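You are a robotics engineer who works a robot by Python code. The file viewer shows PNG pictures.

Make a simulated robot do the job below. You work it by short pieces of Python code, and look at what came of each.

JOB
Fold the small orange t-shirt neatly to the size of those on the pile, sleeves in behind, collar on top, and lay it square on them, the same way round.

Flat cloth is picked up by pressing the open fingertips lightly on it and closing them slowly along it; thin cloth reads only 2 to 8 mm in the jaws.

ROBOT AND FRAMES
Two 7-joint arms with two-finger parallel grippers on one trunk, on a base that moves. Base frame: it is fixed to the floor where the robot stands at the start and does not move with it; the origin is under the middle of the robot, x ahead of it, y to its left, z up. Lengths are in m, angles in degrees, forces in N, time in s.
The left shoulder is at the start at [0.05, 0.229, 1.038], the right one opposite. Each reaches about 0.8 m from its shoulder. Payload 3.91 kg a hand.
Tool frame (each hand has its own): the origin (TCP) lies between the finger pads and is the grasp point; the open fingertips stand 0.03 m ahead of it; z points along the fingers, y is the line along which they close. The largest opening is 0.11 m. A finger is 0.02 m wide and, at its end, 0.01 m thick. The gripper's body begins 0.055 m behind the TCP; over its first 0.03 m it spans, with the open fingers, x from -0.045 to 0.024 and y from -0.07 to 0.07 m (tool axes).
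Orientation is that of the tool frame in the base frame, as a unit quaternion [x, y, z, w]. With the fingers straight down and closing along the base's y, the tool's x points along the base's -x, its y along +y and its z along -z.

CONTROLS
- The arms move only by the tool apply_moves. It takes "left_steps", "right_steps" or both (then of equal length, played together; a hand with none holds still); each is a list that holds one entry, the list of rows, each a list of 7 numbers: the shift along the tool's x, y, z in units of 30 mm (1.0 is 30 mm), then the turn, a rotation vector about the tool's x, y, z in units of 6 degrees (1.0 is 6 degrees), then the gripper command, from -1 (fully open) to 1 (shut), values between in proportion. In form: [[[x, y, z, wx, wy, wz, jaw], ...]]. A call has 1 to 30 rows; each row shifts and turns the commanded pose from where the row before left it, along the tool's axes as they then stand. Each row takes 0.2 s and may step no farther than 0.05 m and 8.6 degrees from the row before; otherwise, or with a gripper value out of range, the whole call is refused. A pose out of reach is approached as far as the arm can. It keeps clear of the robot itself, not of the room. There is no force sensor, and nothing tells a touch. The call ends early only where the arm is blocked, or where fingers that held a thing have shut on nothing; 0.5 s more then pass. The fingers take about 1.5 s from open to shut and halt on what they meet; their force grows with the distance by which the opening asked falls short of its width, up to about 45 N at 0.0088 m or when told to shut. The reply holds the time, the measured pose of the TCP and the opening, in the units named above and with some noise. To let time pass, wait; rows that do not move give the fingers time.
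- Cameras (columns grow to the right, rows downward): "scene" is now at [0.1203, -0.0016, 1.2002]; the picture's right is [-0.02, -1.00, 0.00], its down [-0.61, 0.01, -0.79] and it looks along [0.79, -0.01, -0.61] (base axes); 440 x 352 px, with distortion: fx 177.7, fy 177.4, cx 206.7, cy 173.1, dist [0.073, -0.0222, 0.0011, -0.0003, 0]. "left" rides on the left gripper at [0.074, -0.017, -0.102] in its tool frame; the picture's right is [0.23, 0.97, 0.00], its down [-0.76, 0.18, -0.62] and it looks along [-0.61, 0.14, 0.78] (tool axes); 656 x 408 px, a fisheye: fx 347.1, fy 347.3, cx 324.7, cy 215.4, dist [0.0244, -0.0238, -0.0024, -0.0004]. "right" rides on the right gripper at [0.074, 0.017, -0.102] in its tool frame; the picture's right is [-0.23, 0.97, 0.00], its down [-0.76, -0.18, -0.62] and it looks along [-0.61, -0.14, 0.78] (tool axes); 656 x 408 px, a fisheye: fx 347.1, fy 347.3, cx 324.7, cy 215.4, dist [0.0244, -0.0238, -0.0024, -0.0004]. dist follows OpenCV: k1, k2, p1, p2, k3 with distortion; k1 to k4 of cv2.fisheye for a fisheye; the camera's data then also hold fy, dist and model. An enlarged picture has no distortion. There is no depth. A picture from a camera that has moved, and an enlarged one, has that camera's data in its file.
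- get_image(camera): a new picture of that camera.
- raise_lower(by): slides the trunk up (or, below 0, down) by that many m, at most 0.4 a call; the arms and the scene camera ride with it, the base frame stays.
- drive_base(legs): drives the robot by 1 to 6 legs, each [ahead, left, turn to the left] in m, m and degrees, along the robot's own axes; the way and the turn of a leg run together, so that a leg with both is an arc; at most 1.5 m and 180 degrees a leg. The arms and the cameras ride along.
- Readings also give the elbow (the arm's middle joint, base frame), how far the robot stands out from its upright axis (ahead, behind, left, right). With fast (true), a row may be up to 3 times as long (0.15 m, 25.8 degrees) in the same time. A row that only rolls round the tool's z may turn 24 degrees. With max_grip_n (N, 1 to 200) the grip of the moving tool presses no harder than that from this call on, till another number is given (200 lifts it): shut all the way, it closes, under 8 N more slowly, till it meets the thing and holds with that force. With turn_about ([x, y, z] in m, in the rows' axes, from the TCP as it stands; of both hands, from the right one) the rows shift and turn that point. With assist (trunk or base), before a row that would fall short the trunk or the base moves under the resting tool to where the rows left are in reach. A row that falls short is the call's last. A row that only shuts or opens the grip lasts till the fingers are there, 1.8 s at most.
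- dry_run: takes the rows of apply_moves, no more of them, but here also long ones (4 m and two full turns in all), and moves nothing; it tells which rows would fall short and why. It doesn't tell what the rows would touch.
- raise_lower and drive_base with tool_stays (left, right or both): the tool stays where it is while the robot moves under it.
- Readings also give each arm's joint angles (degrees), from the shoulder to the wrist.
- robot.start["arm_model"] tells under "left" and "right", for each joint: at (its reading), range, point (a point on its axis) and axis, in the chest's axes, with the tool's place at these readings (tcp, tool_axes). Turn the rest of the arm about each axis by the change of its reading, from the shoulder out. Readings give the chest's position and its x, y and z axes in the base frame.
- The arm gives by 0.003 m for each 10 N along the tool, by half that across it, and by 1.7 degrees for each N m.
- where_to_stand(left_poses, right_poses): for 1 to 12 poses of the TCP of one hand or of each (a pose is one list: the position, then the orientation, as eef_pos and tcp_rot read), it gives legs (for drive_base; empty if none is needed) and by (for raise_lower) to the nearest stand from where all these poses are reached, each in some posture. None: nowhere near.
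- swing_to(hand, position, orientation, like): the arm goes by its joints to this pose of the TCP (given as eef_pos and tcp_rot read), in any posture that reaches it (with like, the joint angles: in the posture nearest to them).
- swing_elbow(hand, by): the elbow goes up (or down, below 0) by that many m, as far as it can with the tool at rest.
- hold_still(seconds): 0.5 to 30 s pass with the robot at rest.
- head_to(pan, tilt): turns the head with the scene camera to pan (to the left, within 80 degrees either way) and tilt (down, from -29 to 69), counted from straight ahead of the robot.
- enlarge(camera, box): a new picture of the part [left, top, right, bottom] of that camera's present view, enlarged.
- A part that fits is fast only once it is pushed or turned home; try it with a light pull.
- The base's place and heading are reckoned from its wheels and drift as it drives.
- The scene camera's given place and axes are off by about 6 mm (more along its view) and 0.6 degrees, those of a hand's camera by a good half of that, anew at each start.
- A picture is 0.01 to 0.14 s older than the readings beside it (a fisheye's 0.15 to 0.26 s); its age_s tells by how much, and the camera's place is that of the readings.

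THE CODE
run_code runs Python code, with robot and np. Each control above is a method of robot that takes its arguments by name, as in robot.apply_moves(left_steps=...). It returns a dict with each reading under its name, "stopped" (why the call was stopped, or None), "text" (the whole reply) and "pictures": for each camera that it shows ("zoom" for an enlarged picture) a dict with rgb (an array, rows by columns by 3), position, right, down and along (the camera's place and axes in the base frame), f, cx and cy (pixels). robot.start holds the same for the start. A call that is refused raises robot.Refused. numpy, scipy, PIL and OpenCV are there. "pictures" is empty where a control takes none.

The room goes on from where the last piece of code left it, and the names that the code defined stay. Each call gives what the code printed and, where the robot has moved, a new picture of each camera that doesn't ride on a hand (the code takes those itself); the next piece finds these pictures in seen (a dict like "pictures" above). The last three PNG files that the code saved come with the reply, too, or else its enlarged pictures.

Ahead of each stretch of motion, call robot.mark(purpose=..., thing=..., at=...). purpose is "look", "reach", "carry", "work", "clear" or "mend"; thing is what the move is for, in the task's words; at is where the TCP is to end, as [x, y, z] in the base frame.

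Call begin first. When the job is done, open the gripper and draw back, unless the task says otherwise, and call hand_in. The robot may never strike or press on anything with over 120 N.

Request:
begin()

```text
The code runs in /workdir/runs/start0.
time: 0.0
left_eef_pos: [0.4864, 0.1591, 1.0895]
left_tcp_rot: [-0.005, 1.0, 0.0, -0.003]
left_grip_width: 0.1099
left_joint angles: [133.9, 26.5, -115.0, 76.2, -51.9, 97.4, -136.0]
left_elbow: [0.2618, 0.3509, 1.2298]
right_eef_pos: [0.3172, -0.1518, 1.111]
right_tcp_rot: [-0.003, 1.0, 0.003, -0.002]
right_grip_width: 0.1099
right_joint angles: [150.2, 40.2, -109.3, 109.9, -40.8, 96.6, -115.6]
right_elbow: [0.1791, -0.415, 1.251]
trunk travel left (down, up): [-0.258, 0.245]
robot x, y, heading: [-0.0033, 0.0028, -0.1]
stands out: [0.54, 0.3, 0.42, 0.48]
chest position: [-0.0001, -0.0001, 1.038]
chest axes: [[1.0, 0.0, 0.0], [0.0, 1.0, 0.0], [0.0, 0.0, 1.0]]
head pan, tilt: [-1.0, 37.8]
at 0 s; pictures: scene
```

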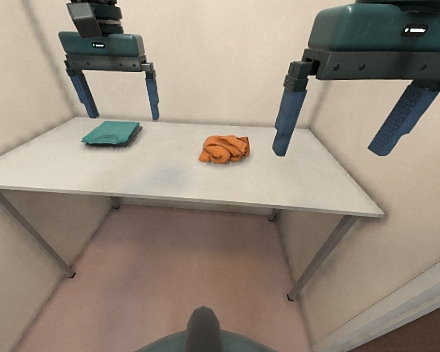

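```python
import pprint
s=robot.start
print({k:(v if k not in('pictures','text') else None) for k,v in s.items()})
p=s['pictures']['scene']
print({k:v for k,v in p.items() if k!='rgb'})
z1=robot.enlarge(camera='scene',box=[180,115,270,187])
z2=robot.enlarge(camera='scene',box=[65,100,155,172])
z3=robot.enlarge(camera='scene',box=[0,50,440,352])
print({k:v for k,v in z1['pictures']['zoom'].items() if k!='rgb'}, z1['pictures']['zoom']['rgb'].shape)
```

```text
{'stopped': None, 'text': None, 'time': 0.0, 'left_eef_pos': [0.4864, 0.1591, 1.0895], 'left_tcp_rot': [-0.005, 1.0, 0.0, -0.003], 'left_grip_width': 0.1099, 'left_joint angles': [133.9, 26.5, -115.0, 76.2, -51.9, 97.4, -136.0], 'left_elbow': [0.2618, 0.3509, 1.2298], 'right_eef_pos': [0.3172, -0.1518, 1.111], 'right_tcp_rot': [-0.003, 1.0, 0.003, -0.002], 'right_grip_width': 0.1099, 'right_joint angles': [150.2, 40.2, -109.3, 109.9, -40.8, 96.6, -115.6], 'right_elbow': [0.1791, -0.415, 1.251], 'trunk travel left (down, up)': [-0.258, 0.245], 'robot x, y, heading': [-0.0033, 0.0028, -0.1], 'stands out': [0.54, 0.3, 0.42, 0.48], 'chest position': [-0.0001, -0.0001, 1.038], 'chest axes': [[1.0, 0.0, 0.0], [0.0, 1.0, 0.0], [0.0, 0.0, 1.0]], 'head pan, tilt': [-1.0, 37.8], 'pictures': None, 'arm_model': {'left': {'at': [133.93, 26.46, -115.02, 76.17, -51.91, 97.44, -136.03], 'range': [[-66.0, 170.0], [-23.0, 147.0], [-147.0, 147.0], [2.0, 144.0], [-164.0, 164.0], [-115.0, 115.0], [-172.0, 172.0]], 'point': [[0.05, 0.1646, 0.0], [0.05, 0.229, 0.0], [0.11, 0.2704, 0.0578], [0.2616, 0.3509, 0.1921], [0.3405, 0.298, 0.2162], [0.4877, 0.1591, 0.2417], [0.4874, 0.1591, 0.1867]], 'axis': [[0.0, -1.0, 0.0], [-0.6938, 0.0, 0.7202], [-0.6447, -0.4456, -0.6211], [0.493, 0.3786, -0.7833], [-0.7214, 0.6812, -0.1247], [0.6869, 0.7267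, -0.0039], [0.0062, -0.0004, 1.0]], 'slides': [False, False, False, False, False, False, False], 'tcp': [0.4865, 0.1591, 0.0517], 'tool_axes': [[-0.9999, -0.0101, 0.0062], [-0.0101, 0.9999, 0.0005], [-0.0062, 0.0004, -1.0]]}, 'right': {'at': [150.24, 40.2, -109.29, 109.89, -40.79, 96.62, -115.61], 'range': [[-66.0, 170.0], [-23.0, 147.0], [-147.0, 147.0], [2.0, 144.0], [-164.0, 164.0], [-115.0, 115.0], [-172.0, 172.0]], 'point': [[0.05, -0.1646, 0.0], [0.05, -0.229, 0.0], [0.0853, -0.289, 0.0617], [0.1793, -0.4147, 0.2128], [0.2313, -0.3358, 0.2391], [0.318, -0.1527, 0.2631], [0.3177, -0.1524, 0.2081]], 'axis': [[0.0, -1.0, 0.0], [0.8681, 0.0, -0.4964], [0.3791, -0.6455, 0.663], [-0.7135, 0.2523, 0.6537], [0.4251, 0.8975, 0.1176], [-0.904, 0.4274, 0.0064], [-0.0048, 0.0048, -1.0]], 'slides': [False, False, False, False, False, False, False], 'tcp': [0.3171, -0.1518, 0.0731], 'tool_axes': [[-1.0, -0.0054, 0.0048], [-0.0054, 1.0, 0.0049], [-0.0048, 0.0048, -1.0]]}}}
{'position': array([ 0.1203, -0.0016,  1.2002]), 'right': array([-0.0171, -0.9999,  0.    ]), 'down': array([-0.6135,  0.0105, -0.7896]), 'along': array([ 0.7895, -0.0135, -0.6136]), 'f': 177.7, 'cx': 206.7, 'cy': 173.1, 'fy': 177.4, 'dist': array([ 0.073 , -0.0222,  0.0011, -0.0003,  0.    ]), 'model': 'radial', 'age_s': 0.125}
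{'position': array([ 0.1203, -0.0016,  1.2002]), 'right': array([-0.0171, -0.9999,  0.    ]), 'down': array([-0.6135,  0.0105, -0.7896]), 'along': array([ 0.7895, -0.0135, -0.6136]), 'f': 869.8, 'cx': 131.5, 'cy': 282.6, 'age_s': 0.125} (351, 440, 3)
at 0 s; pictures: 002_zoom.png, 003_zoom.png, 004_zoom.png
```

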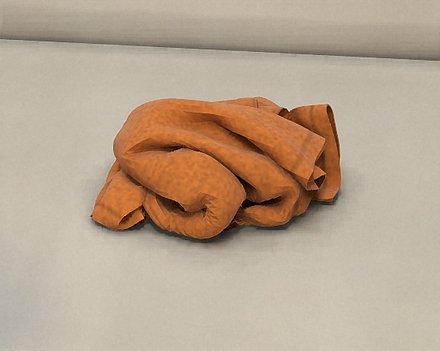

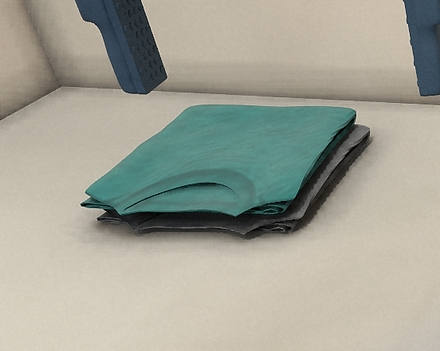

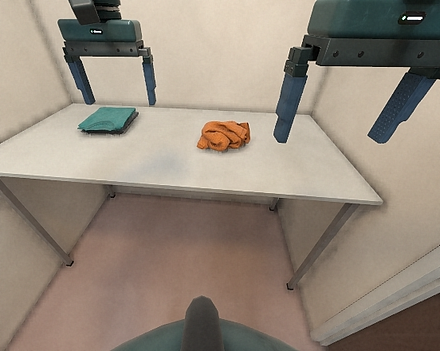

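```python
import cv2, numpy as np
from PIL import Image
from scipy.spatial.transform import Rotation as R
def ray(p,u,v):
    f=p['f'];fy=p.get('fy',f)
    K=np.array([[f,0,p['cx']],[0,fy,p['cy']],[0,0,1.]])
    pt=np.array([[[u,v]]],float)
    m=p.get('model')
    if m is None or 'dist' not in p:
        x,y=(u-p['cx'])/f,(v-p['cy'])/fy
    elif m=='radial':
        x,y=cv2.undistortPointsIter(pt,K,np.array(p['dist'],float),None,None,(cv2.TERM_CRITERIA_COUNT|cv2.TERM_CRITERIA_EPS,100,1e-9))[0,0]
    else:
        a,b=(u-p['cx'])/f,(v-p['cy'])/fy
        td=np.hypot(a,b);th=td;k=p['dist']
        for _ in range(30):
            th=td/(1+k[0]*th**2+k[1]*th**4+k[2]*th**6+k[3]*th**8)
        s=np.sin(th)/max(td,1e-9)
        d=a*s*np.array(p['right'])+b*s*np.array(p['down'])+np.cos(th)*np.array(p['along'])
        return np.array(p['position']),d/np.linalg.norm(d)
    d=x*np.array(p['right'])+y*np.array(p['down'])+np.array(p['along'])
    return np.array(p['position']),d/np.linalg.norm(d)
def hit(p,u,v,z):
    o,d=ray(p,u,v);return o+d*(z-o[2])/d[2]
def proj(p,X):
    X=np.asarray(X,float);D=X-np.array(p['position'])
    x=D@np.array(p['right']);y=D@np.array(p['down']);z=D@np.array(p['along'])
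    f=p['f'];fy=p.get('fy',f);m=p.get('model')
    if m is None or 'dist' not in p: a,b=x/z,y/z
    elif m=='radial':
        a,b=x/z,y/z;k=p['dist'];r2=a*a+b*b;g=1+k[0]*r2+k[1]*r2*r2+k[4]*r2**3
        a,b=a*g+2*k[2]*a*b+k[3]*(r2+2*a*a), b*g+k[2]*(r2+2*b*b)+2*k[3]*a*b
    else:
        r=np.hypot(x,y);th=np.arctan2(r,z);k=p['dist']
        td=th*(1+k[0]*th**2+k[1]*th**4+k[2]*th**6+k[3]*th**8)
        a,b=x/np.maximum(r,1e-9)*td,y/np.maximum(r,1e-9)*td
    return np.stack([a*f+p['cx'],b*fy+p['cy']],-1)
def tri(*obs):
    A=np.zeros((3,3));b=np.zeros(3);rs=[]
    for p,u,v in obs:
        o,d=ray(p,u,v);M=np.eye(3)-np.outer(d,d);A+=M;b+=M@o;rs.append((o,M))
    X=np.linalg.solve(A,b)
    return X,[float(np.linalg.norm(M@(X-o))) for o,M in rs]
def img(c):
    r=robot.get_image(camera=c);return r['pictures'][c]
def zoom(c,box):
    return robot.enlarge(camera=c,box=[int(b) for b in box])['pictures']['zoom']
def save(p,name,s=1):
    a=p['rgb'] if isinstance(p,dict) else p
    if s!=1:a=cv2.resize(a,None,fx=s,fy=s,interpolation=cv2.INTER_CUBIC)
    Image.fromarray(np.asarray(a,np.uint8)).save(name)
np.set_printoptions(precision=4,suppress=True)
L0=img('left');R0=img('right');S0=img('scene')
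save(L0,'L0.png',1.5);save(R0,'R0.png',1.5);save(S0,'S0.png',2.5)
for p in (L0,R0):print({k:v for k,v in p.items() if k!='rgb'})
```

```text
{'position': array([0.414 , 0.1397, 1.1926]), 'right': array([-0.2379,  0.9713,  0.0022]), 'down': array([0.7633, 0.1856, 0.6188]), 'along': array([ 0.6006,  0.1488, -0.7855]), 'f': 347.1, 'cx': 324.7, 'cy': 215.4, 'fy': 347.3, 'dist': array([ 0.0244, -0.0238, -0.0024, -0.0004]), 'model': 'fisheye', 'age_s': 0.204}
{'position': array([ 0.2441, -0.1361,  1.2129]), 'right': array([0.2211, 0.9752, 0.004 ]), 'down': array([ 0.7655, -0.176 ,  0.6189]), 'along': array([ 0.6042, -0.1338, -0.7855]), 'f': 347.1, 'cx': 324.7, 'cy': 215.4, 'fy': 347.3, 'dist': array([ 0.0244, -0.0238, -0.0024, -0.0004]), 'model': 'fisheye', 'age_s': 0.186}
at 0 s; pictures: L0.png, R0.png, S0.png
```

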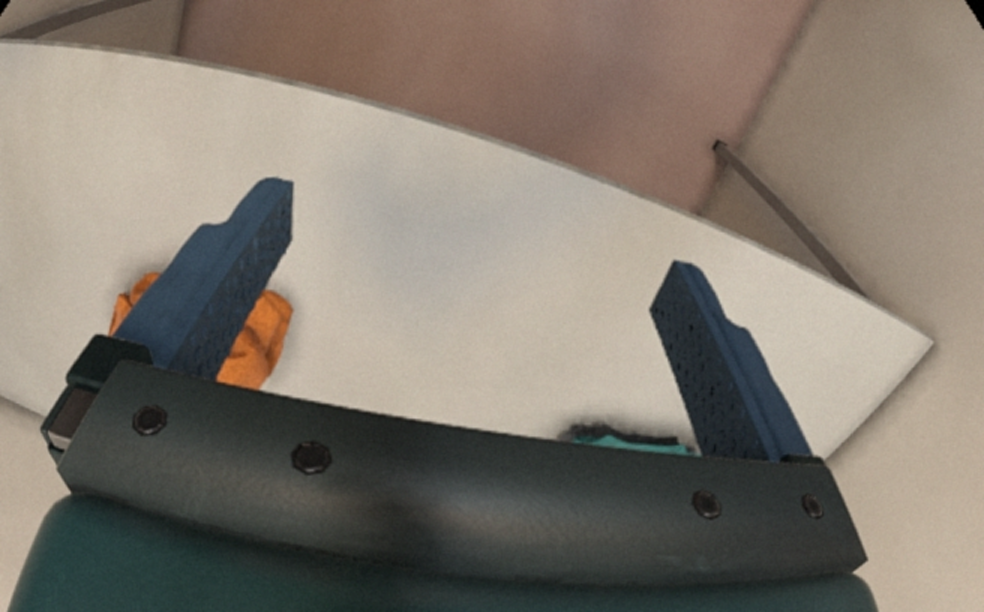

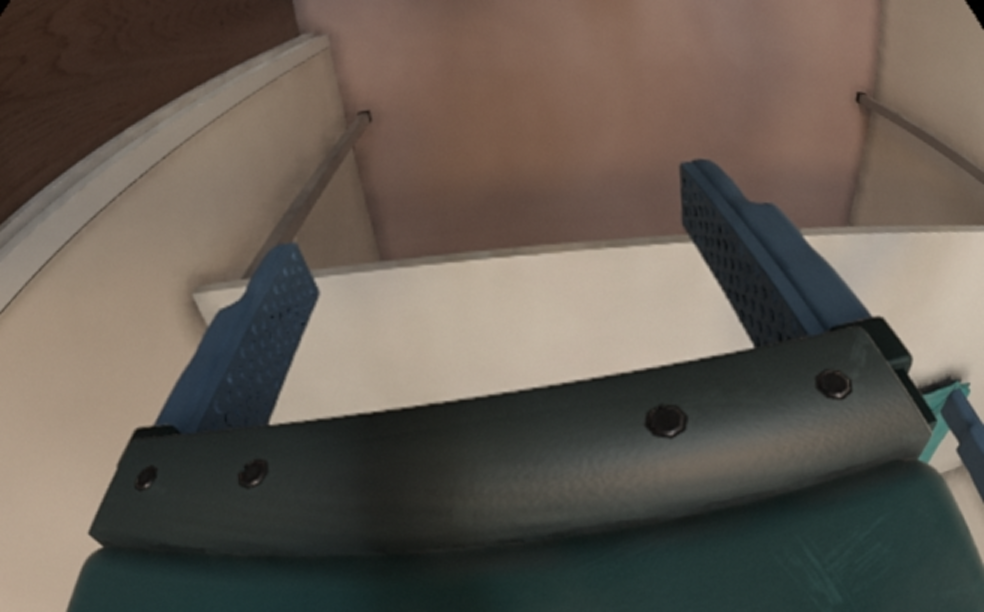

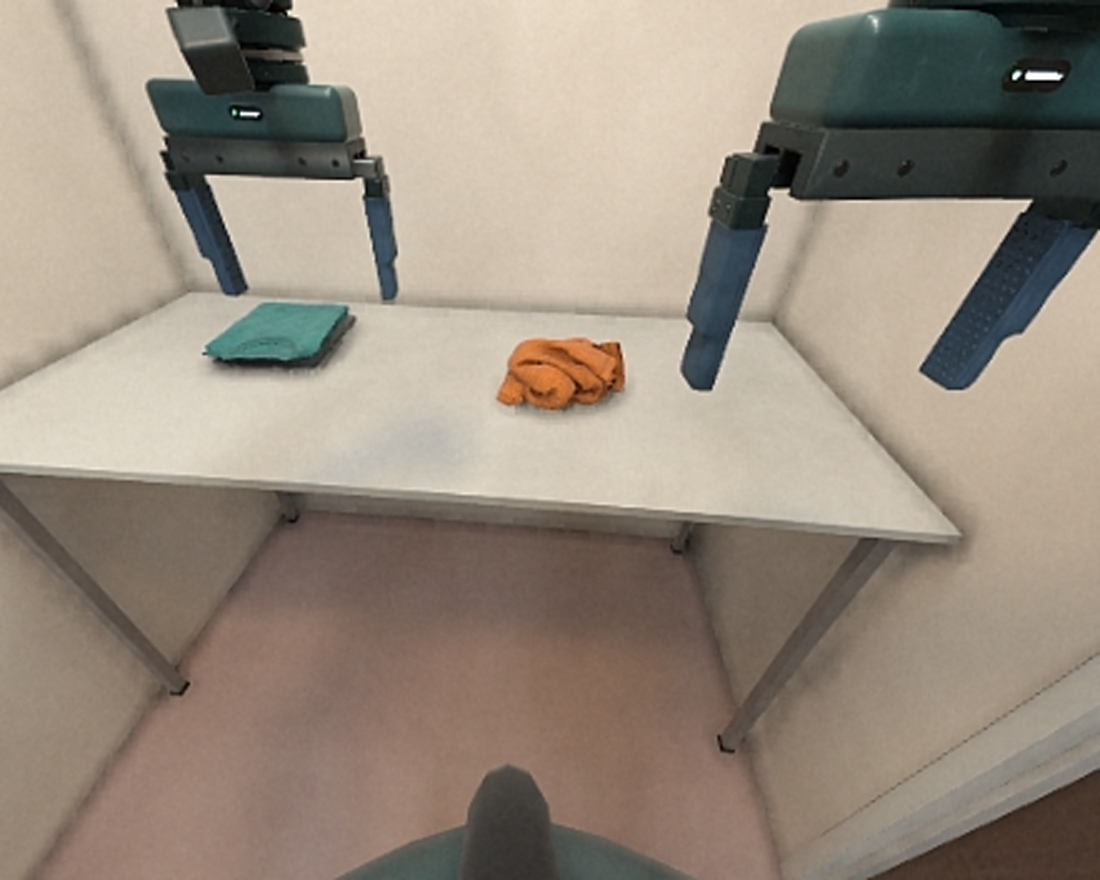

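```python
print(tri((S0,961/2.5,536/2.5),(R0,194/1.5,294/1.5)))
print(tri((S0,178/2.5,690/2.5),(L0,718/1.5,146/1.5),(R0,860/1.5,97/1.5)))
print(tri((S0,727/2.5,745/2.5),(R0,367/1.5,116/1.5)))
print(tri((S0,203/2.5,353/2.5),(R0,969/1.5,384/1.5)))
for z in (0.7,0.72,0.75,0.78,0.8):
    print(z,[hit(S0,u/2.5,v/2.5,z)[:2] for u,v in [(0,464),(500,496),(961,536),(772,322),(190,293)]])
    print('   L',[hit(L0,u/1.5,v/1.5,z)[:2] for u,v in [(100,46),(500,140),(932,343)]], 'R',[hit(R0,u/1.5,v/1.5,z)[:2] for u,v in [(194,294),(500,254),(900,232)]])
```

```text
(array([ 0.4691, -0.5303,  0.7687]), [0.0007851290290657021, 0.0007851290290658667])
(array([0.6306, 0.7777, 0.0452]), [0.011196513039891269, 0.009121680854265027, 0.0021904247104361065])
(array([ 0.4984, -0.4774,  0.0173]), [3.6426751069451706e-06, 3.6426751069842938e-06])
(array([0.8529, 0.538 , 0.8148]), [0.0018962293281924753, 0.001896229328192664])
0.7 [array([0.6979, 0.8161]), array([0.6046, 0.016 ]), array([ 0.5251, -0.6137]), array([ 1.2261, -0.6884]), array([1.4469, 0.9287])]
   L [array([ 0.5228, -0.2578]), array([0.5675, 0.1913]), array([0.6552, 0.9704])] R [array([ 0.5033, -0.5921]), array([ 0.5441, -0.1869]), array([0.6104, 0.3666])]
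0.72 [array([0.6748, 0.7834]), array([0.5852, 0.0153]), array([ 0.5089, -0.5892]), array([ 1.1819, -0.661 ]), array([1.3939, 0.8915])]
   L [array([ 0.5184, -0.2417]), array([0.5613, 0.1892]), array([0.6454, 0.9367])] R [array([ 0.4932, -0.5743]), array([ 0.5324, -0.1849]), array([0.5961, 0.347 ])]
0.75 [array([0.6402, 0.7343]), array([0.5561, 0.0143]), array([ 0.4847, -0.5525]), array([ 1.1156, -0.6198]), array([1.3143, 0.8357])]
   L [array([ 0.5118, -0.2175]), array([0.5519, 0.1861]), array([0.6307, 0.8861])] R [array([ 0.4781, -0.5476]), array([ 0.5148, -0.1819]), array([0.5747, 0.3176])]
0.78 [array([0.6055, 0.6853]), array([0.5271, 0.0132]), array([ 0.4604, -0.5158]), array([ 1.0492, -0.5786]), array([1.2347, 0.7799])]
   L [array([ 0.5051, -0.1933]), array([0.5426, 0.183 ]), array([0.616 , 0.8355])] R [array([ 0.4629, -0.521 ]), array([ 0.4973, -0.179 ]), array([0.5533, 0.2882])]
0.8 [array([0.5824, 0.6526]), array([0.5077, 0.0125]), array([ 0.4442, -0.4913]), array([ 1.005 , -0.5511]), array([1.1817, 0.7427])]
   L [array([ 0.5007, -0.1771]), array([0.5363, 0.1809]), array([0.6063, 0.8018])] R [array([ 0.4528, -0.5032]), array([ 0.4856, -0.177 ]), array([0.539 , 0.2686])]
at 0 s; pictures: none, as the robot has not moved
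```

```python
def ortho(ps,z,xr,yr,res=0.001,grid=0.05,T=None):
    # top view: up = +x, left = +y ; T maps table coords->base
    if isinstance(ps,dict):ps=[ps]
    xs=np.arange(xr[1],xr[0],-res);ys=np.arange(yr[1],yr[0],-res)
    X,Y=np.meshgrid(xs,ys,indexing='ij')
    P=np.stack([X,Y,np.full_like(X,z)],-1)
    if T is not None:P=T(P)
    out=np.zeros(X.shape+(3,),np.uint8)
    for p in ps:
        uv=proj(p,P).astype(np.float32);h,w=p['rgb'].shape[:2]
        ok=(uv[...,0]>=1)&(uv[...,0]<w-2)&(uv[...,1]>=1)&(uv[...,1]<h-2)&(((P-np.array(p['position']))@np.array(p['along']))>0)
        im=cv2.remap(np.ascontiguousarray(p['rgb']),uv[...,0],uv[...,1],cv2.INTER_CUBIC)
        out[ok]=im[ok]
    if grid:
        ov=out.copy()
        for x in np.arange(np.ceil(xr[0]/grid)*grid,xr[1],grid):
            r=int(round((xr[1]-x)/res));cv2.line(ov,(0,r),(out.shape[1],r),(0,0,255),1)
        for y in np.arange(np.ceil(yr[0]/grid)*grid,yr[1],grid):
            c=int(round((yr[1]-y)/res));cv2.line(ov,(c,0),(c,out.shape[0]),(0,0,255),1)
        out=cv2.addWeighted(ov,0.22,out,0.78,0)
        for x in np.arange(np.ceil(xr[0]/grid)*grid,xr[1],grid):
            r=int(round((xr[1]-x)/res));cv2.putText(out,'%.2f'%x,(2,r-2),0,0.4,(0,0,200),1)
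        for y in np.arange(np.ceil(yr[0]/grid)*grid,yr[1],grid):
            c=int(round((yr[1]-y)/res));cv2.putText(out,'%.2f'%y,(c+2,12),0,0.4,(0,0,200),1)
    return out
def tiles(c,box,nx,ny):
    l,t,r,b=box;w=(r-l)/nx;h=(b-t)/ny;o=[]
    for i in range(nx):
        for j in range(ny):
            o.append(zoom(c,[max(0,l+i*w-3),max(0,t+j*h-3),min(l+(i+1)*w+3,440 if c=='scene' else 656),min(t+(j+1)*h+3,352 if c=='scene' else 408)]))
    return o
T0=tiles('scene',[0,100,400,230],4,2)
save(ortho([S0]+T0,0.765,(0.4,1.35),(-0.65,0.95),res=0.0015,grid=0.1),'o.png')
Z=zoom('scene',[190,122,262,180]);save(Z,'z.png',2.2)
Zp=zoom('scene',[75,108,148,166]);save(Zp,'zp.png',2.2)
```

```text
at 0 s; pictures: o.png, z.png, zp.png
```

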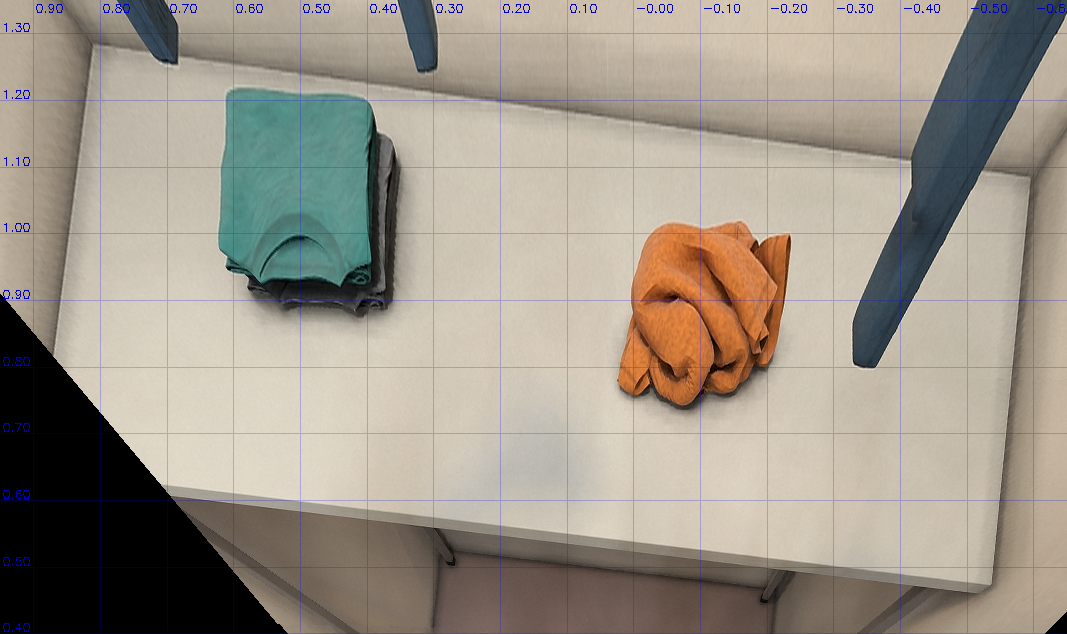

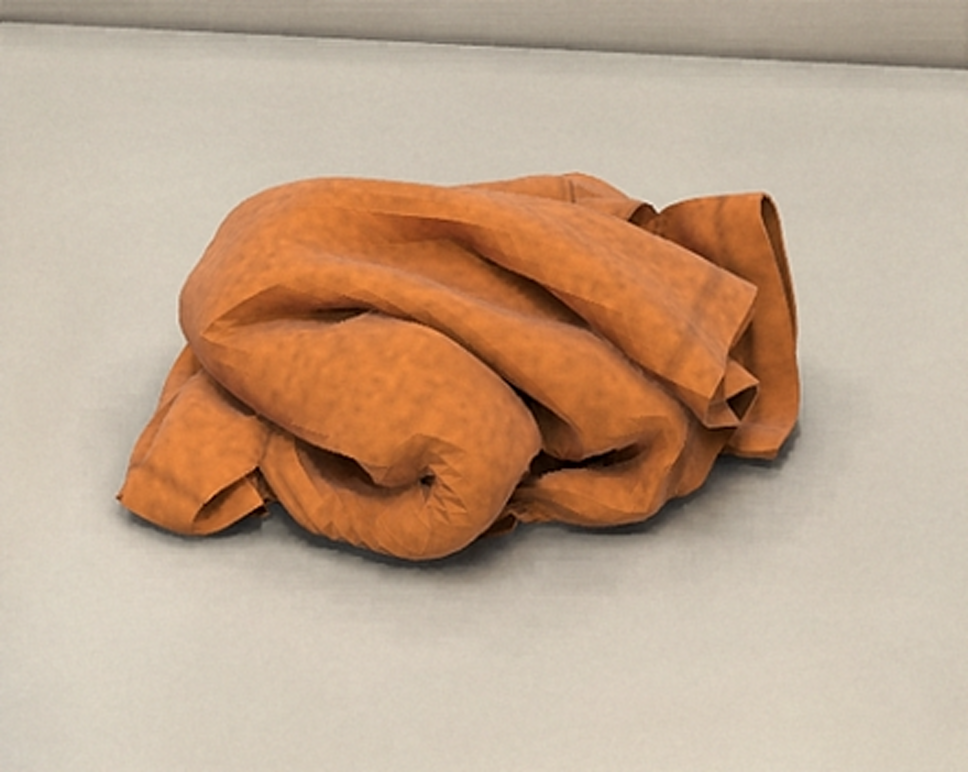

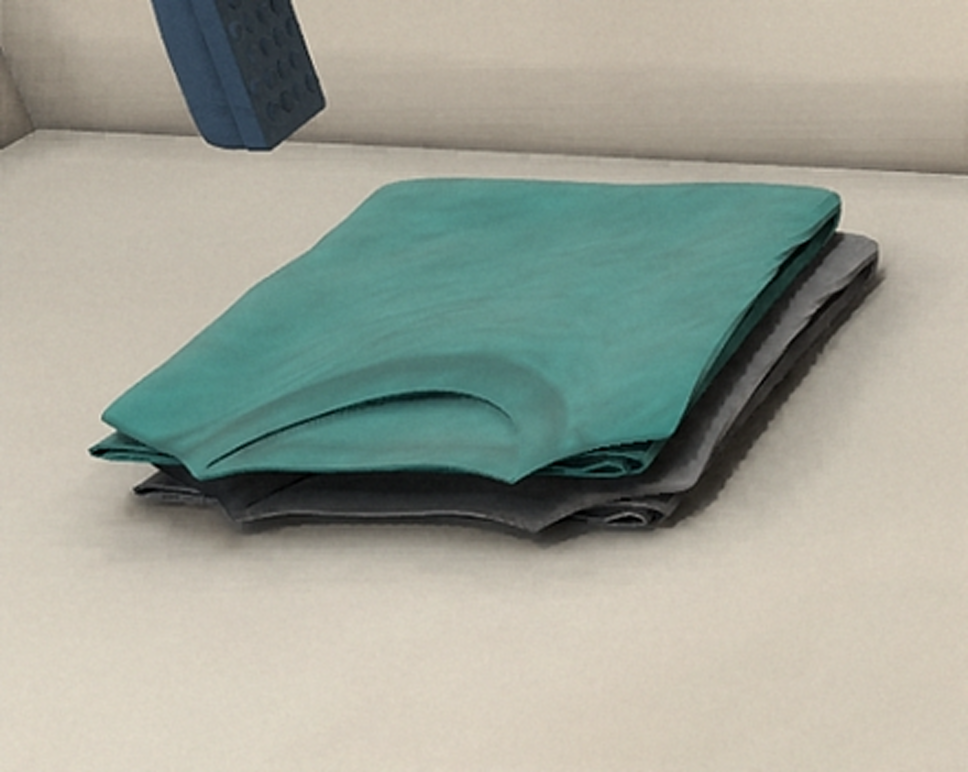

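```python
def show(r):
    print({k:r[k] for k in ['stopped','time','left_eef_pos','left_tcp_rot','left_grip_width','right_eef_pos','right_tcp_rot','right_grip_width','robot x, y, heading','stands out','chest position','left_elbow','right_elbow'] if k in r})
robot.mark(purpose='reach',thing='orange t-shirt',at=[0.58,-0.09,1.25])
r=robot.raise_lower(by=0.14);show(r)
r=robot.drive_base(legs=[[0.26,0.10,-7]]);show(r)
r=robot.head_to(pan=0,tilt=55);show(r)
print(r['text'])
```

```text
{'stopped': None, 'time': 2.3, 'left_eef_pos': [0.4867, 0.1593, 1.2287], 'left_tcp_rot': [-0.005, 1.0, 0.0, -0.003], 'left_grip_width': 0.1099, 'right_eef_pos': [0.3172, -0.1517, 1.2503], 'right_tcp_rot': [-0.003, 1.0, 0.003, -0.002], 'right_grip_width': 0.1099, 'robot x, y, heading': [-0.0033, 0.0028, -0.1], 'stands out': [0.54, 0.3, 0.42, 0.48], 'chest position': [-0.0001, 0.0001, 1.1778], 'left_elbow': [0.2618, 0.3511, 1.369], 'right_elbow': [0.18, -0.415, 1.3897]}
{'stopped': None, 'time': 4.7, 'left_eef_pos': [0.7665, 0.1824, 1.2298], 'left_tcp_rot': [0.058, 0.998, 0.0, -0.003], 'left_grip_width': 0.1099, 'right_eef_pos': [0.5594, -0.1048, 1.2509], 'right_tcp_rot': [0.059, 0.998, 0.003, -0.002], 'right_grip_width': 0.1099, 'robot x, y, heading': [0.2666, 0.0864, -7.2], 'stands out': [0.53, 0.3, 0.42, 0.48], 'chest position': [0.264, 0.085, 1.1777], 'left_elbow': [0.5679, 0.401, 1.3699], 'right_elbow': [0.391, -0.349, 1.3901]}
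{'stopped': None, 'time': 5.9, 'left_eef_pos': [0.767, 0.1825, 1.2297], 'left_tcp_rot': [0.057, 0.998, 0.0, -0.003], 'left_grip_width': 0.1099, 'right_eef_pos': [0.5599, -0.1048, 1.2509], 'right_tcp_rot': [0.059, 0.998, 0.003, -0.002], 'right_grip_width': 0.1099, 'robot x, y, heading': [0.2668, 0.0865, -7.2], 'stands out': [0.54, 0.3, 0.42, 0.48], 'chest position': [0.2645, 0.0851, 1.1777], 'left_elbow': [0.5679, 0.401, 1.3699], 'right_elbow': [0.391, -0.349, 1.3901]}
time: 5.9
left_eef_pos: [0.767, 0.1825, 1.2297]
left_tcp_rot: [0.057, 0.998, 0.0, -0.003]
left_grip_width: 0.1099
left_joint angles: [133.9, 26.5, -114.9, 76.2, -52.0, 97.5, -136.0]
left_elbow: [0.5679, 0.401, 1.3699]
right_eef_pos: [0.5599, -0.1048, 1.2509]
right_tcp_rot: [0.059, 0.998, 0.003, -0.002]
right_grip_width: 0.1099
right_joint angles: [150.1, 40.2, -109.1, 109.9, -40.8, 96.7, -115.5]
right_elbow: [0.391, -0.349, 1.3901]
trunk travel left (down, up): [-0.398, 0.105]
robot x, y, heading: [0.2668, 0.0865, -7.2]
stands out: [0.54, 0.3, 0.42, 0.48]
chest position: [0.2645, 0.0851, 1.1777]
chest axes: [[0.9922, -0.1244, 0.0], [0.1244, 0.9922, 0.0], [0.0, 0.0, 1.0]]
head pan, tilt: [0.0, 55.0]
at 6 s; pictures: scene
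```

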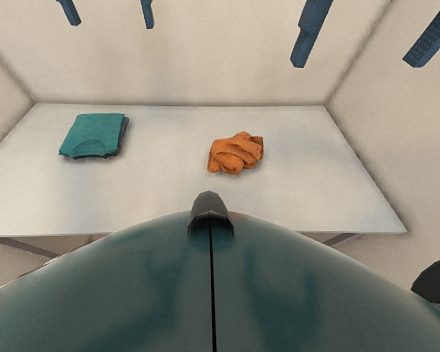

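```python
S1=img('scene');L1=img('left');R1=img('right')
print({k:v for k,v in S1.items() if k!='rgb'})
save(L1,'L1.png',1.5);save(R1,'R1.png',1.5)
Z1=zoom('scene',[198,122,272,181]);save(Z1,'z.png',2.2)
```

```text
{'position': array([0.3685, 0.072 , 1.3149]), 'right': array([-0.1246, -0.9922,  0.    ]), 'down': array([-0.8125,  0.1021, -0.5739]), 'along': array([ 0.5695, -0.0715, -0.8189]), 'f': 177.7, 'cx': 206.7, 'cy': 173.1, 'fy': 177.4, 'dist': array([ 0.073 , -0.0222,  0.0011, -0.0003,  0.    ]), 'model': 'radial', 'age_s': 0.134}
at 6 s; pictures: L1.png, R1.png, z.png
```

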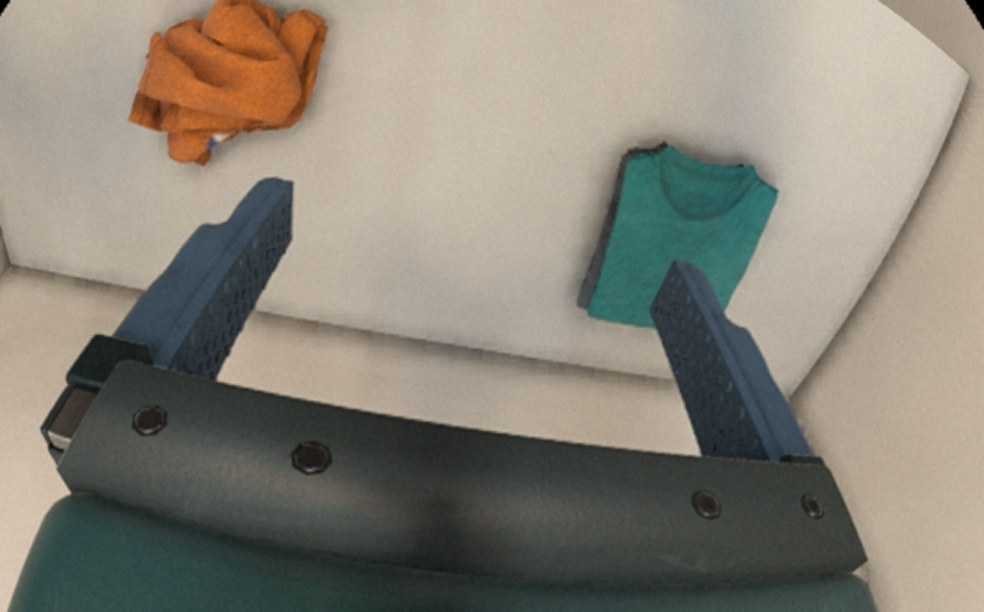

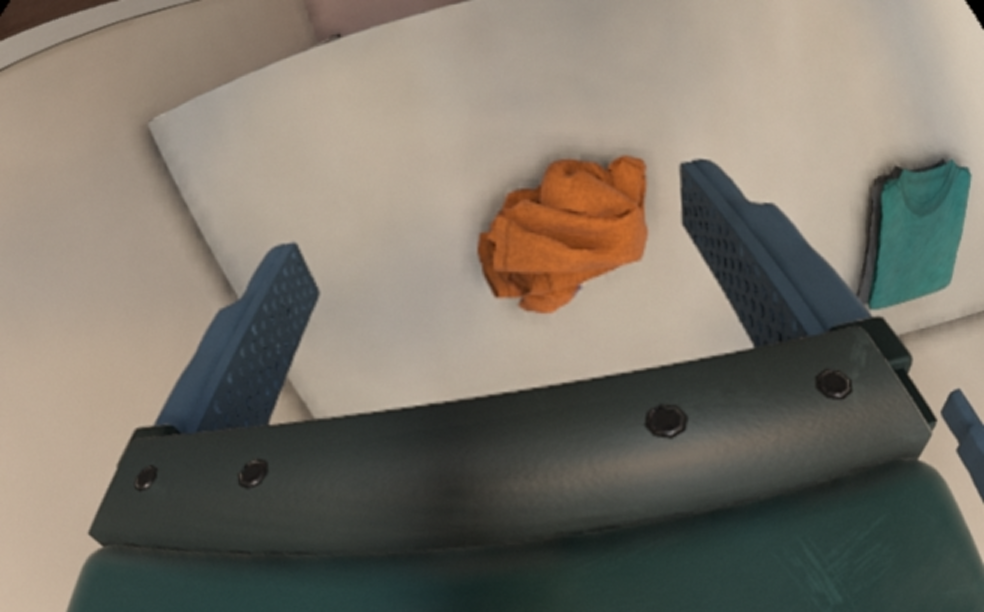

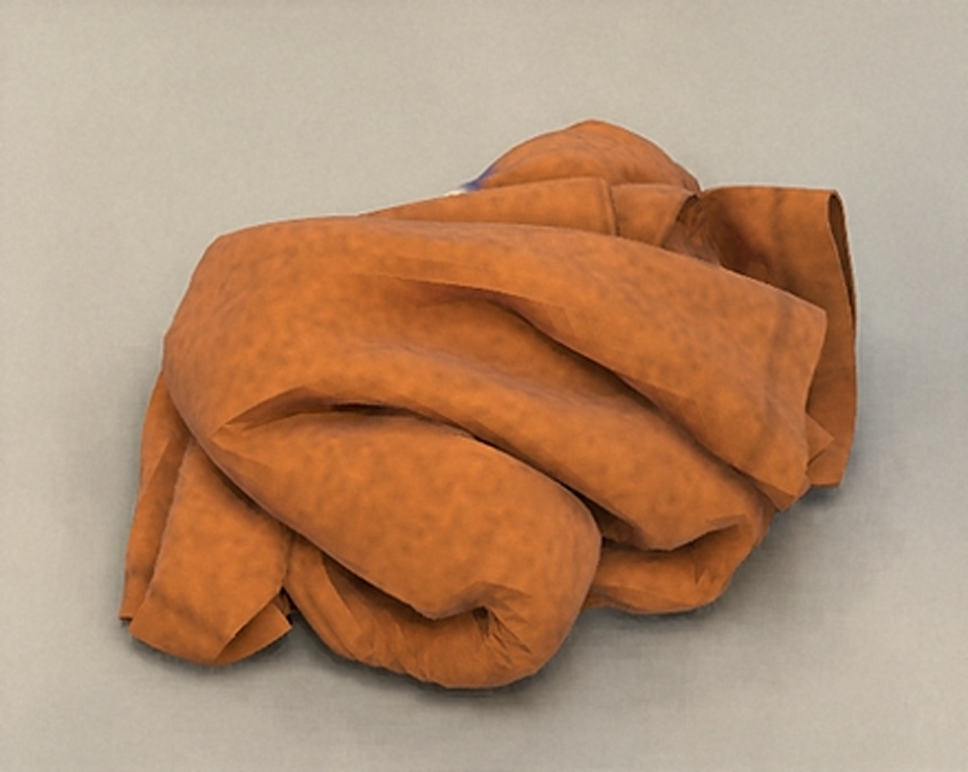

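```python
ZL1=zoom('left',[70,0,240,120]);ZR1=zoom('right',[290,90,470,220]);ZLp=zoom('left',[350,80,560,230])
print(ZL1['rgb'].shape,ZR1['rgb'].shape)
save(ZL1,'a.png',1.6);save(ZR1,'b.png',1.6);save(ZLp,'c.png',1.6)
```

```text
(656, 656, 3) (656, 656, 3)
at 6 s; pictures: a.png, b.png, c.png
```

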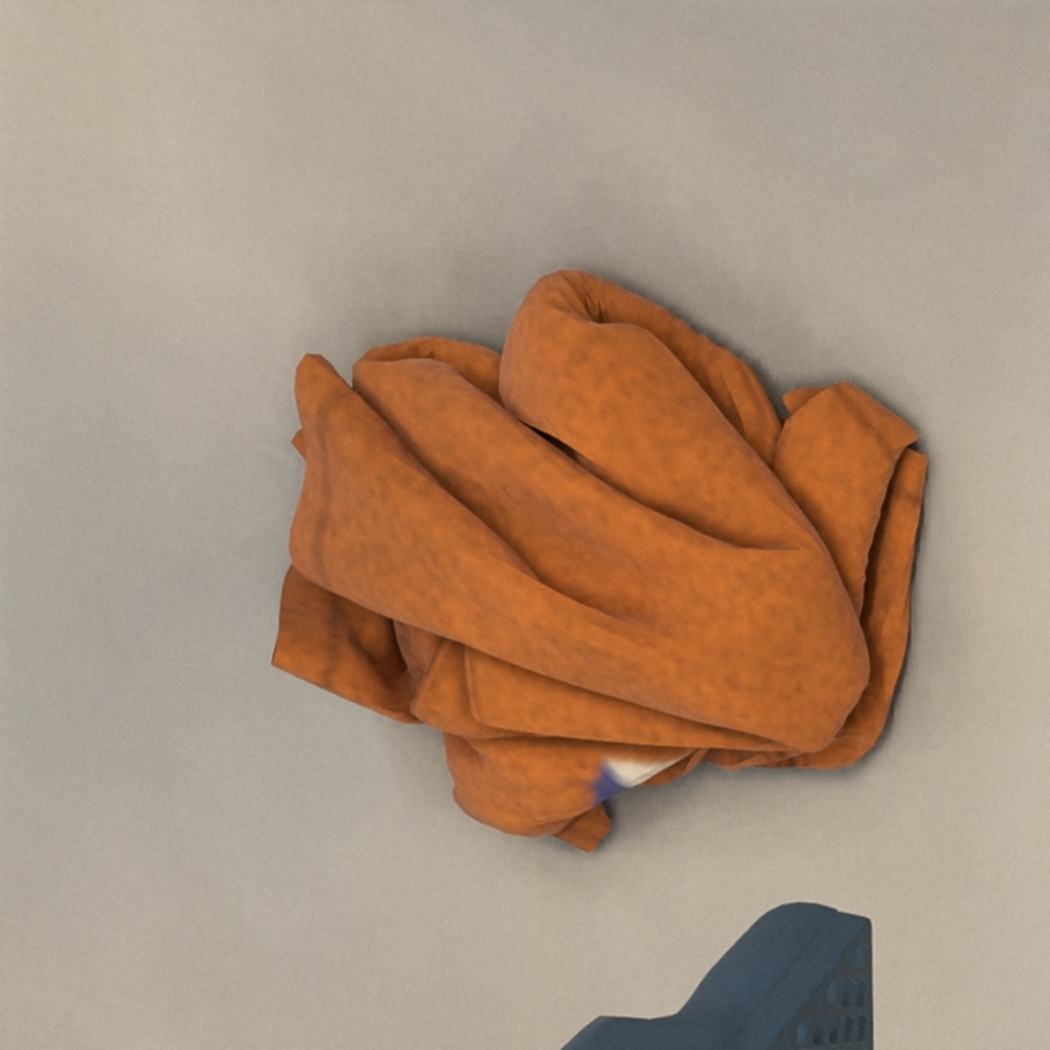

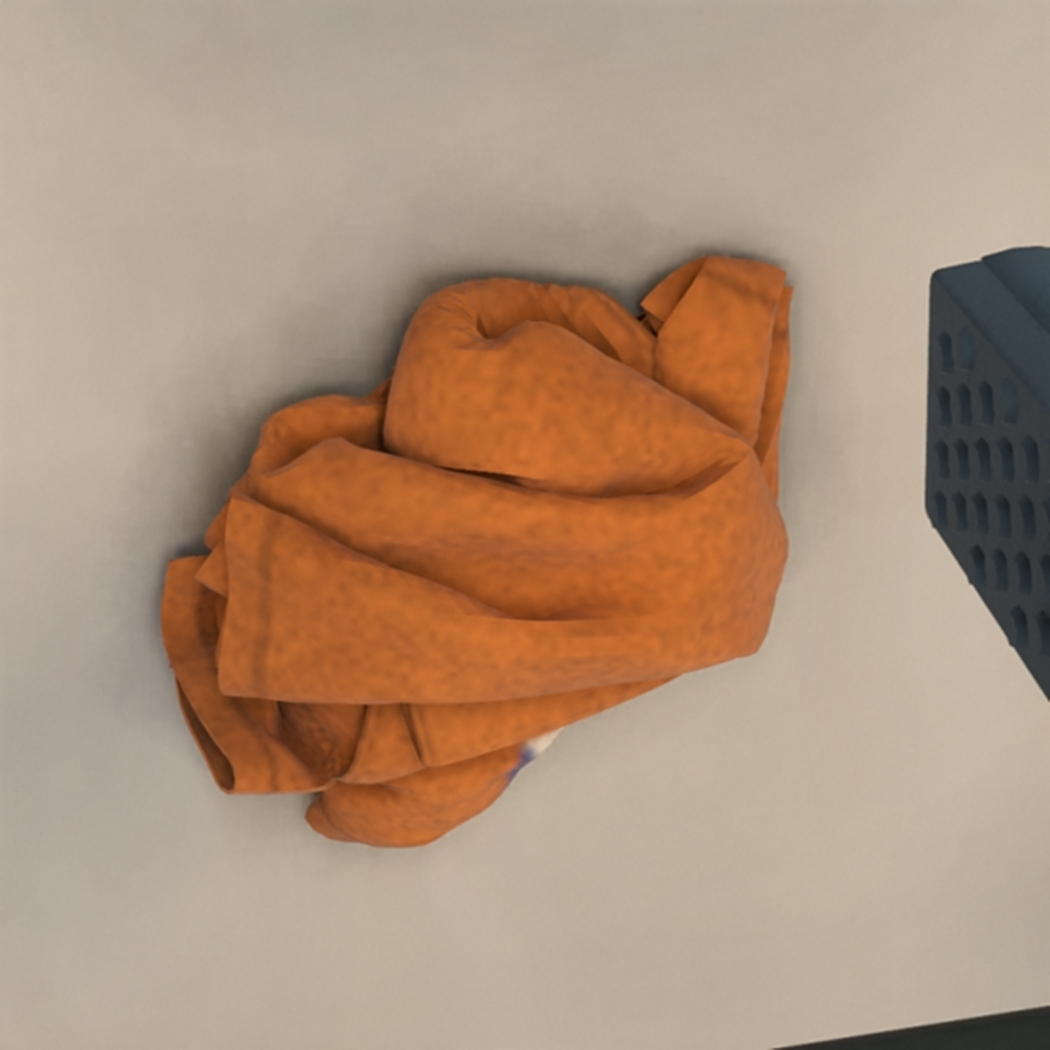

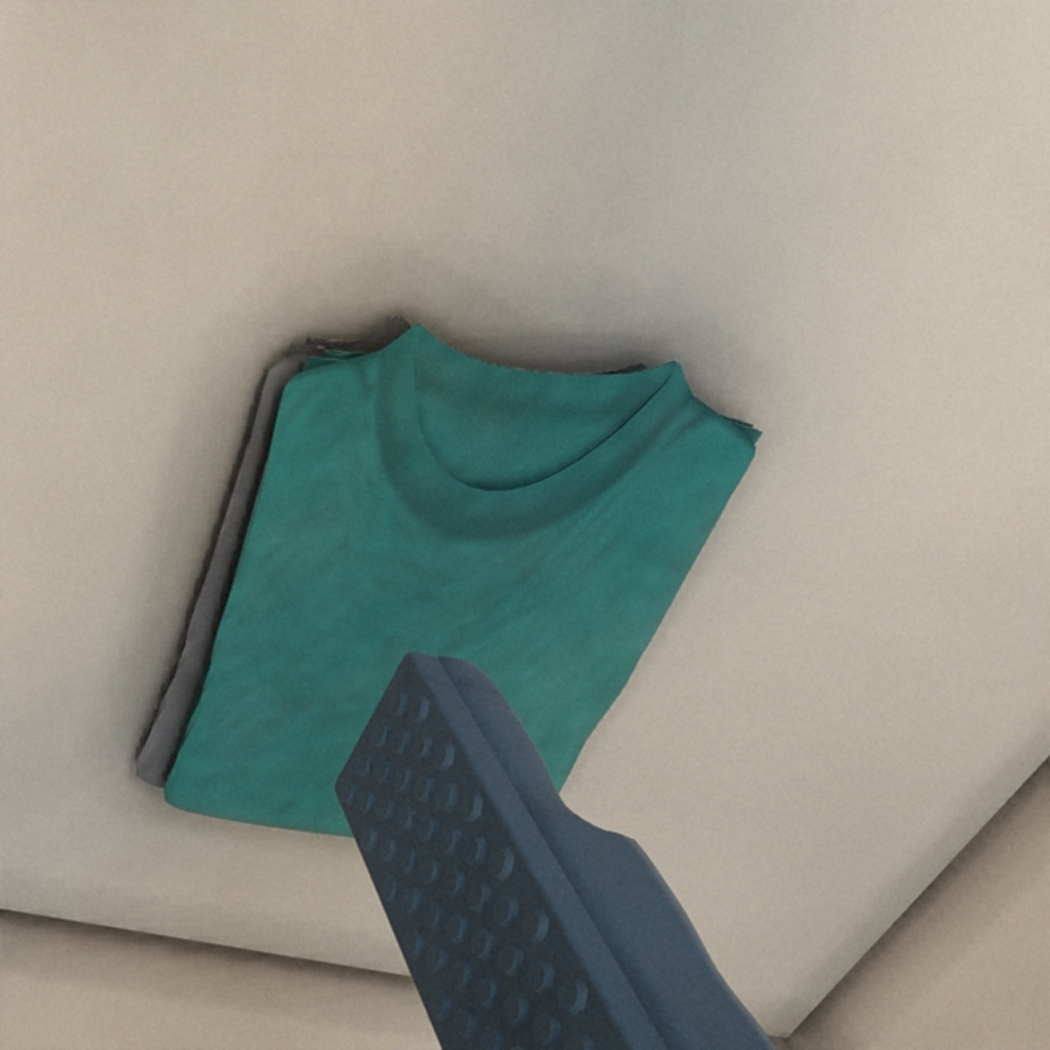

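```python
H0=np.radians(-7.15);O0=np.array([0.2655,0.0857,0.])
RW=R.from_euler('z',H0).as_matrix()
def W2B(P):return np.asarray(P,float)@RW.T+O0
def B2W(P):return (np.asarray(P,float)-O0)@RW
ZSp=zoom('scene',[52,100,138,169]);ZRp=zoom('right',[555,90,656,220])
save(ZSp,'a.png',2.2);save(ZRp,'b.png',1.6)
def t(*o):
    X,e=tri(*o);print(B2W(X),np.array(e));return B2W(X)
print('table corners')
t((S1,408,231.5),(R1,149/1.5,124/1.5))
t((S1,325,105.5),(L1,10/1.5,265/1.5))
t((S1,35.5,102),(ZLp,790/1.6,1037/1.6))
print('hem piece')
t((Z1,826/2.2,311/2.2),(ZR1,222/1.6,692/1.6),(ZL1,291/1.6,556/1.6))
t((Z1,793/2.2,505/2.2),(ZR1,231/1.6,497/1.6))
t((Z1,836/2.2,190/2.2),(ZR1,228/1.6,792/1.6),(ZL1,273/1.6,664/1.6))
t((Z1,130/2.2,635/2.2),(ZR1,785/1.6,272/1.6),(ZL1,918/1.6,438/1.6))
t((Z1,121/2.2,617/2.2),(ZR1,792/1.6,288/1.6),(ZL1,928/1.6,456/1.6))
save(ortho([S1]+tiles('scene',[0,90,420,240],4,2),0.765,(0.2,0.95),(-0.65,0.85),res=0.0015,grid=0.1,T=W2B),'o.png')
```

```text
table corners
[ 0.2781 -0.584   0.7724] [0.0004 0.0004]
[ 0.9274 -0.6086  0.7501] [0.0052 0.0052]
[0.8375 0.7557 0.8191] [0.0013 0.0013]
hem piece
[ 0.5667 -0.2009  0.8354] [0.003  0.0032 0.0048]
[ 0.5005 -0.1819  0.8269] [0.0013 0.0013]
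[ 0.5988 -0.2058  0.8499] [0.0022 0.0041 0.0056]
[ 0.4864 -0.0045  0.7887] [0.0021 0.004  0.0054]
[ 0.492  -0.0019  0.7885] [0.0015 0.0034 0.0042]
at 6 s; pictures: a.png, b.png, o.png
```

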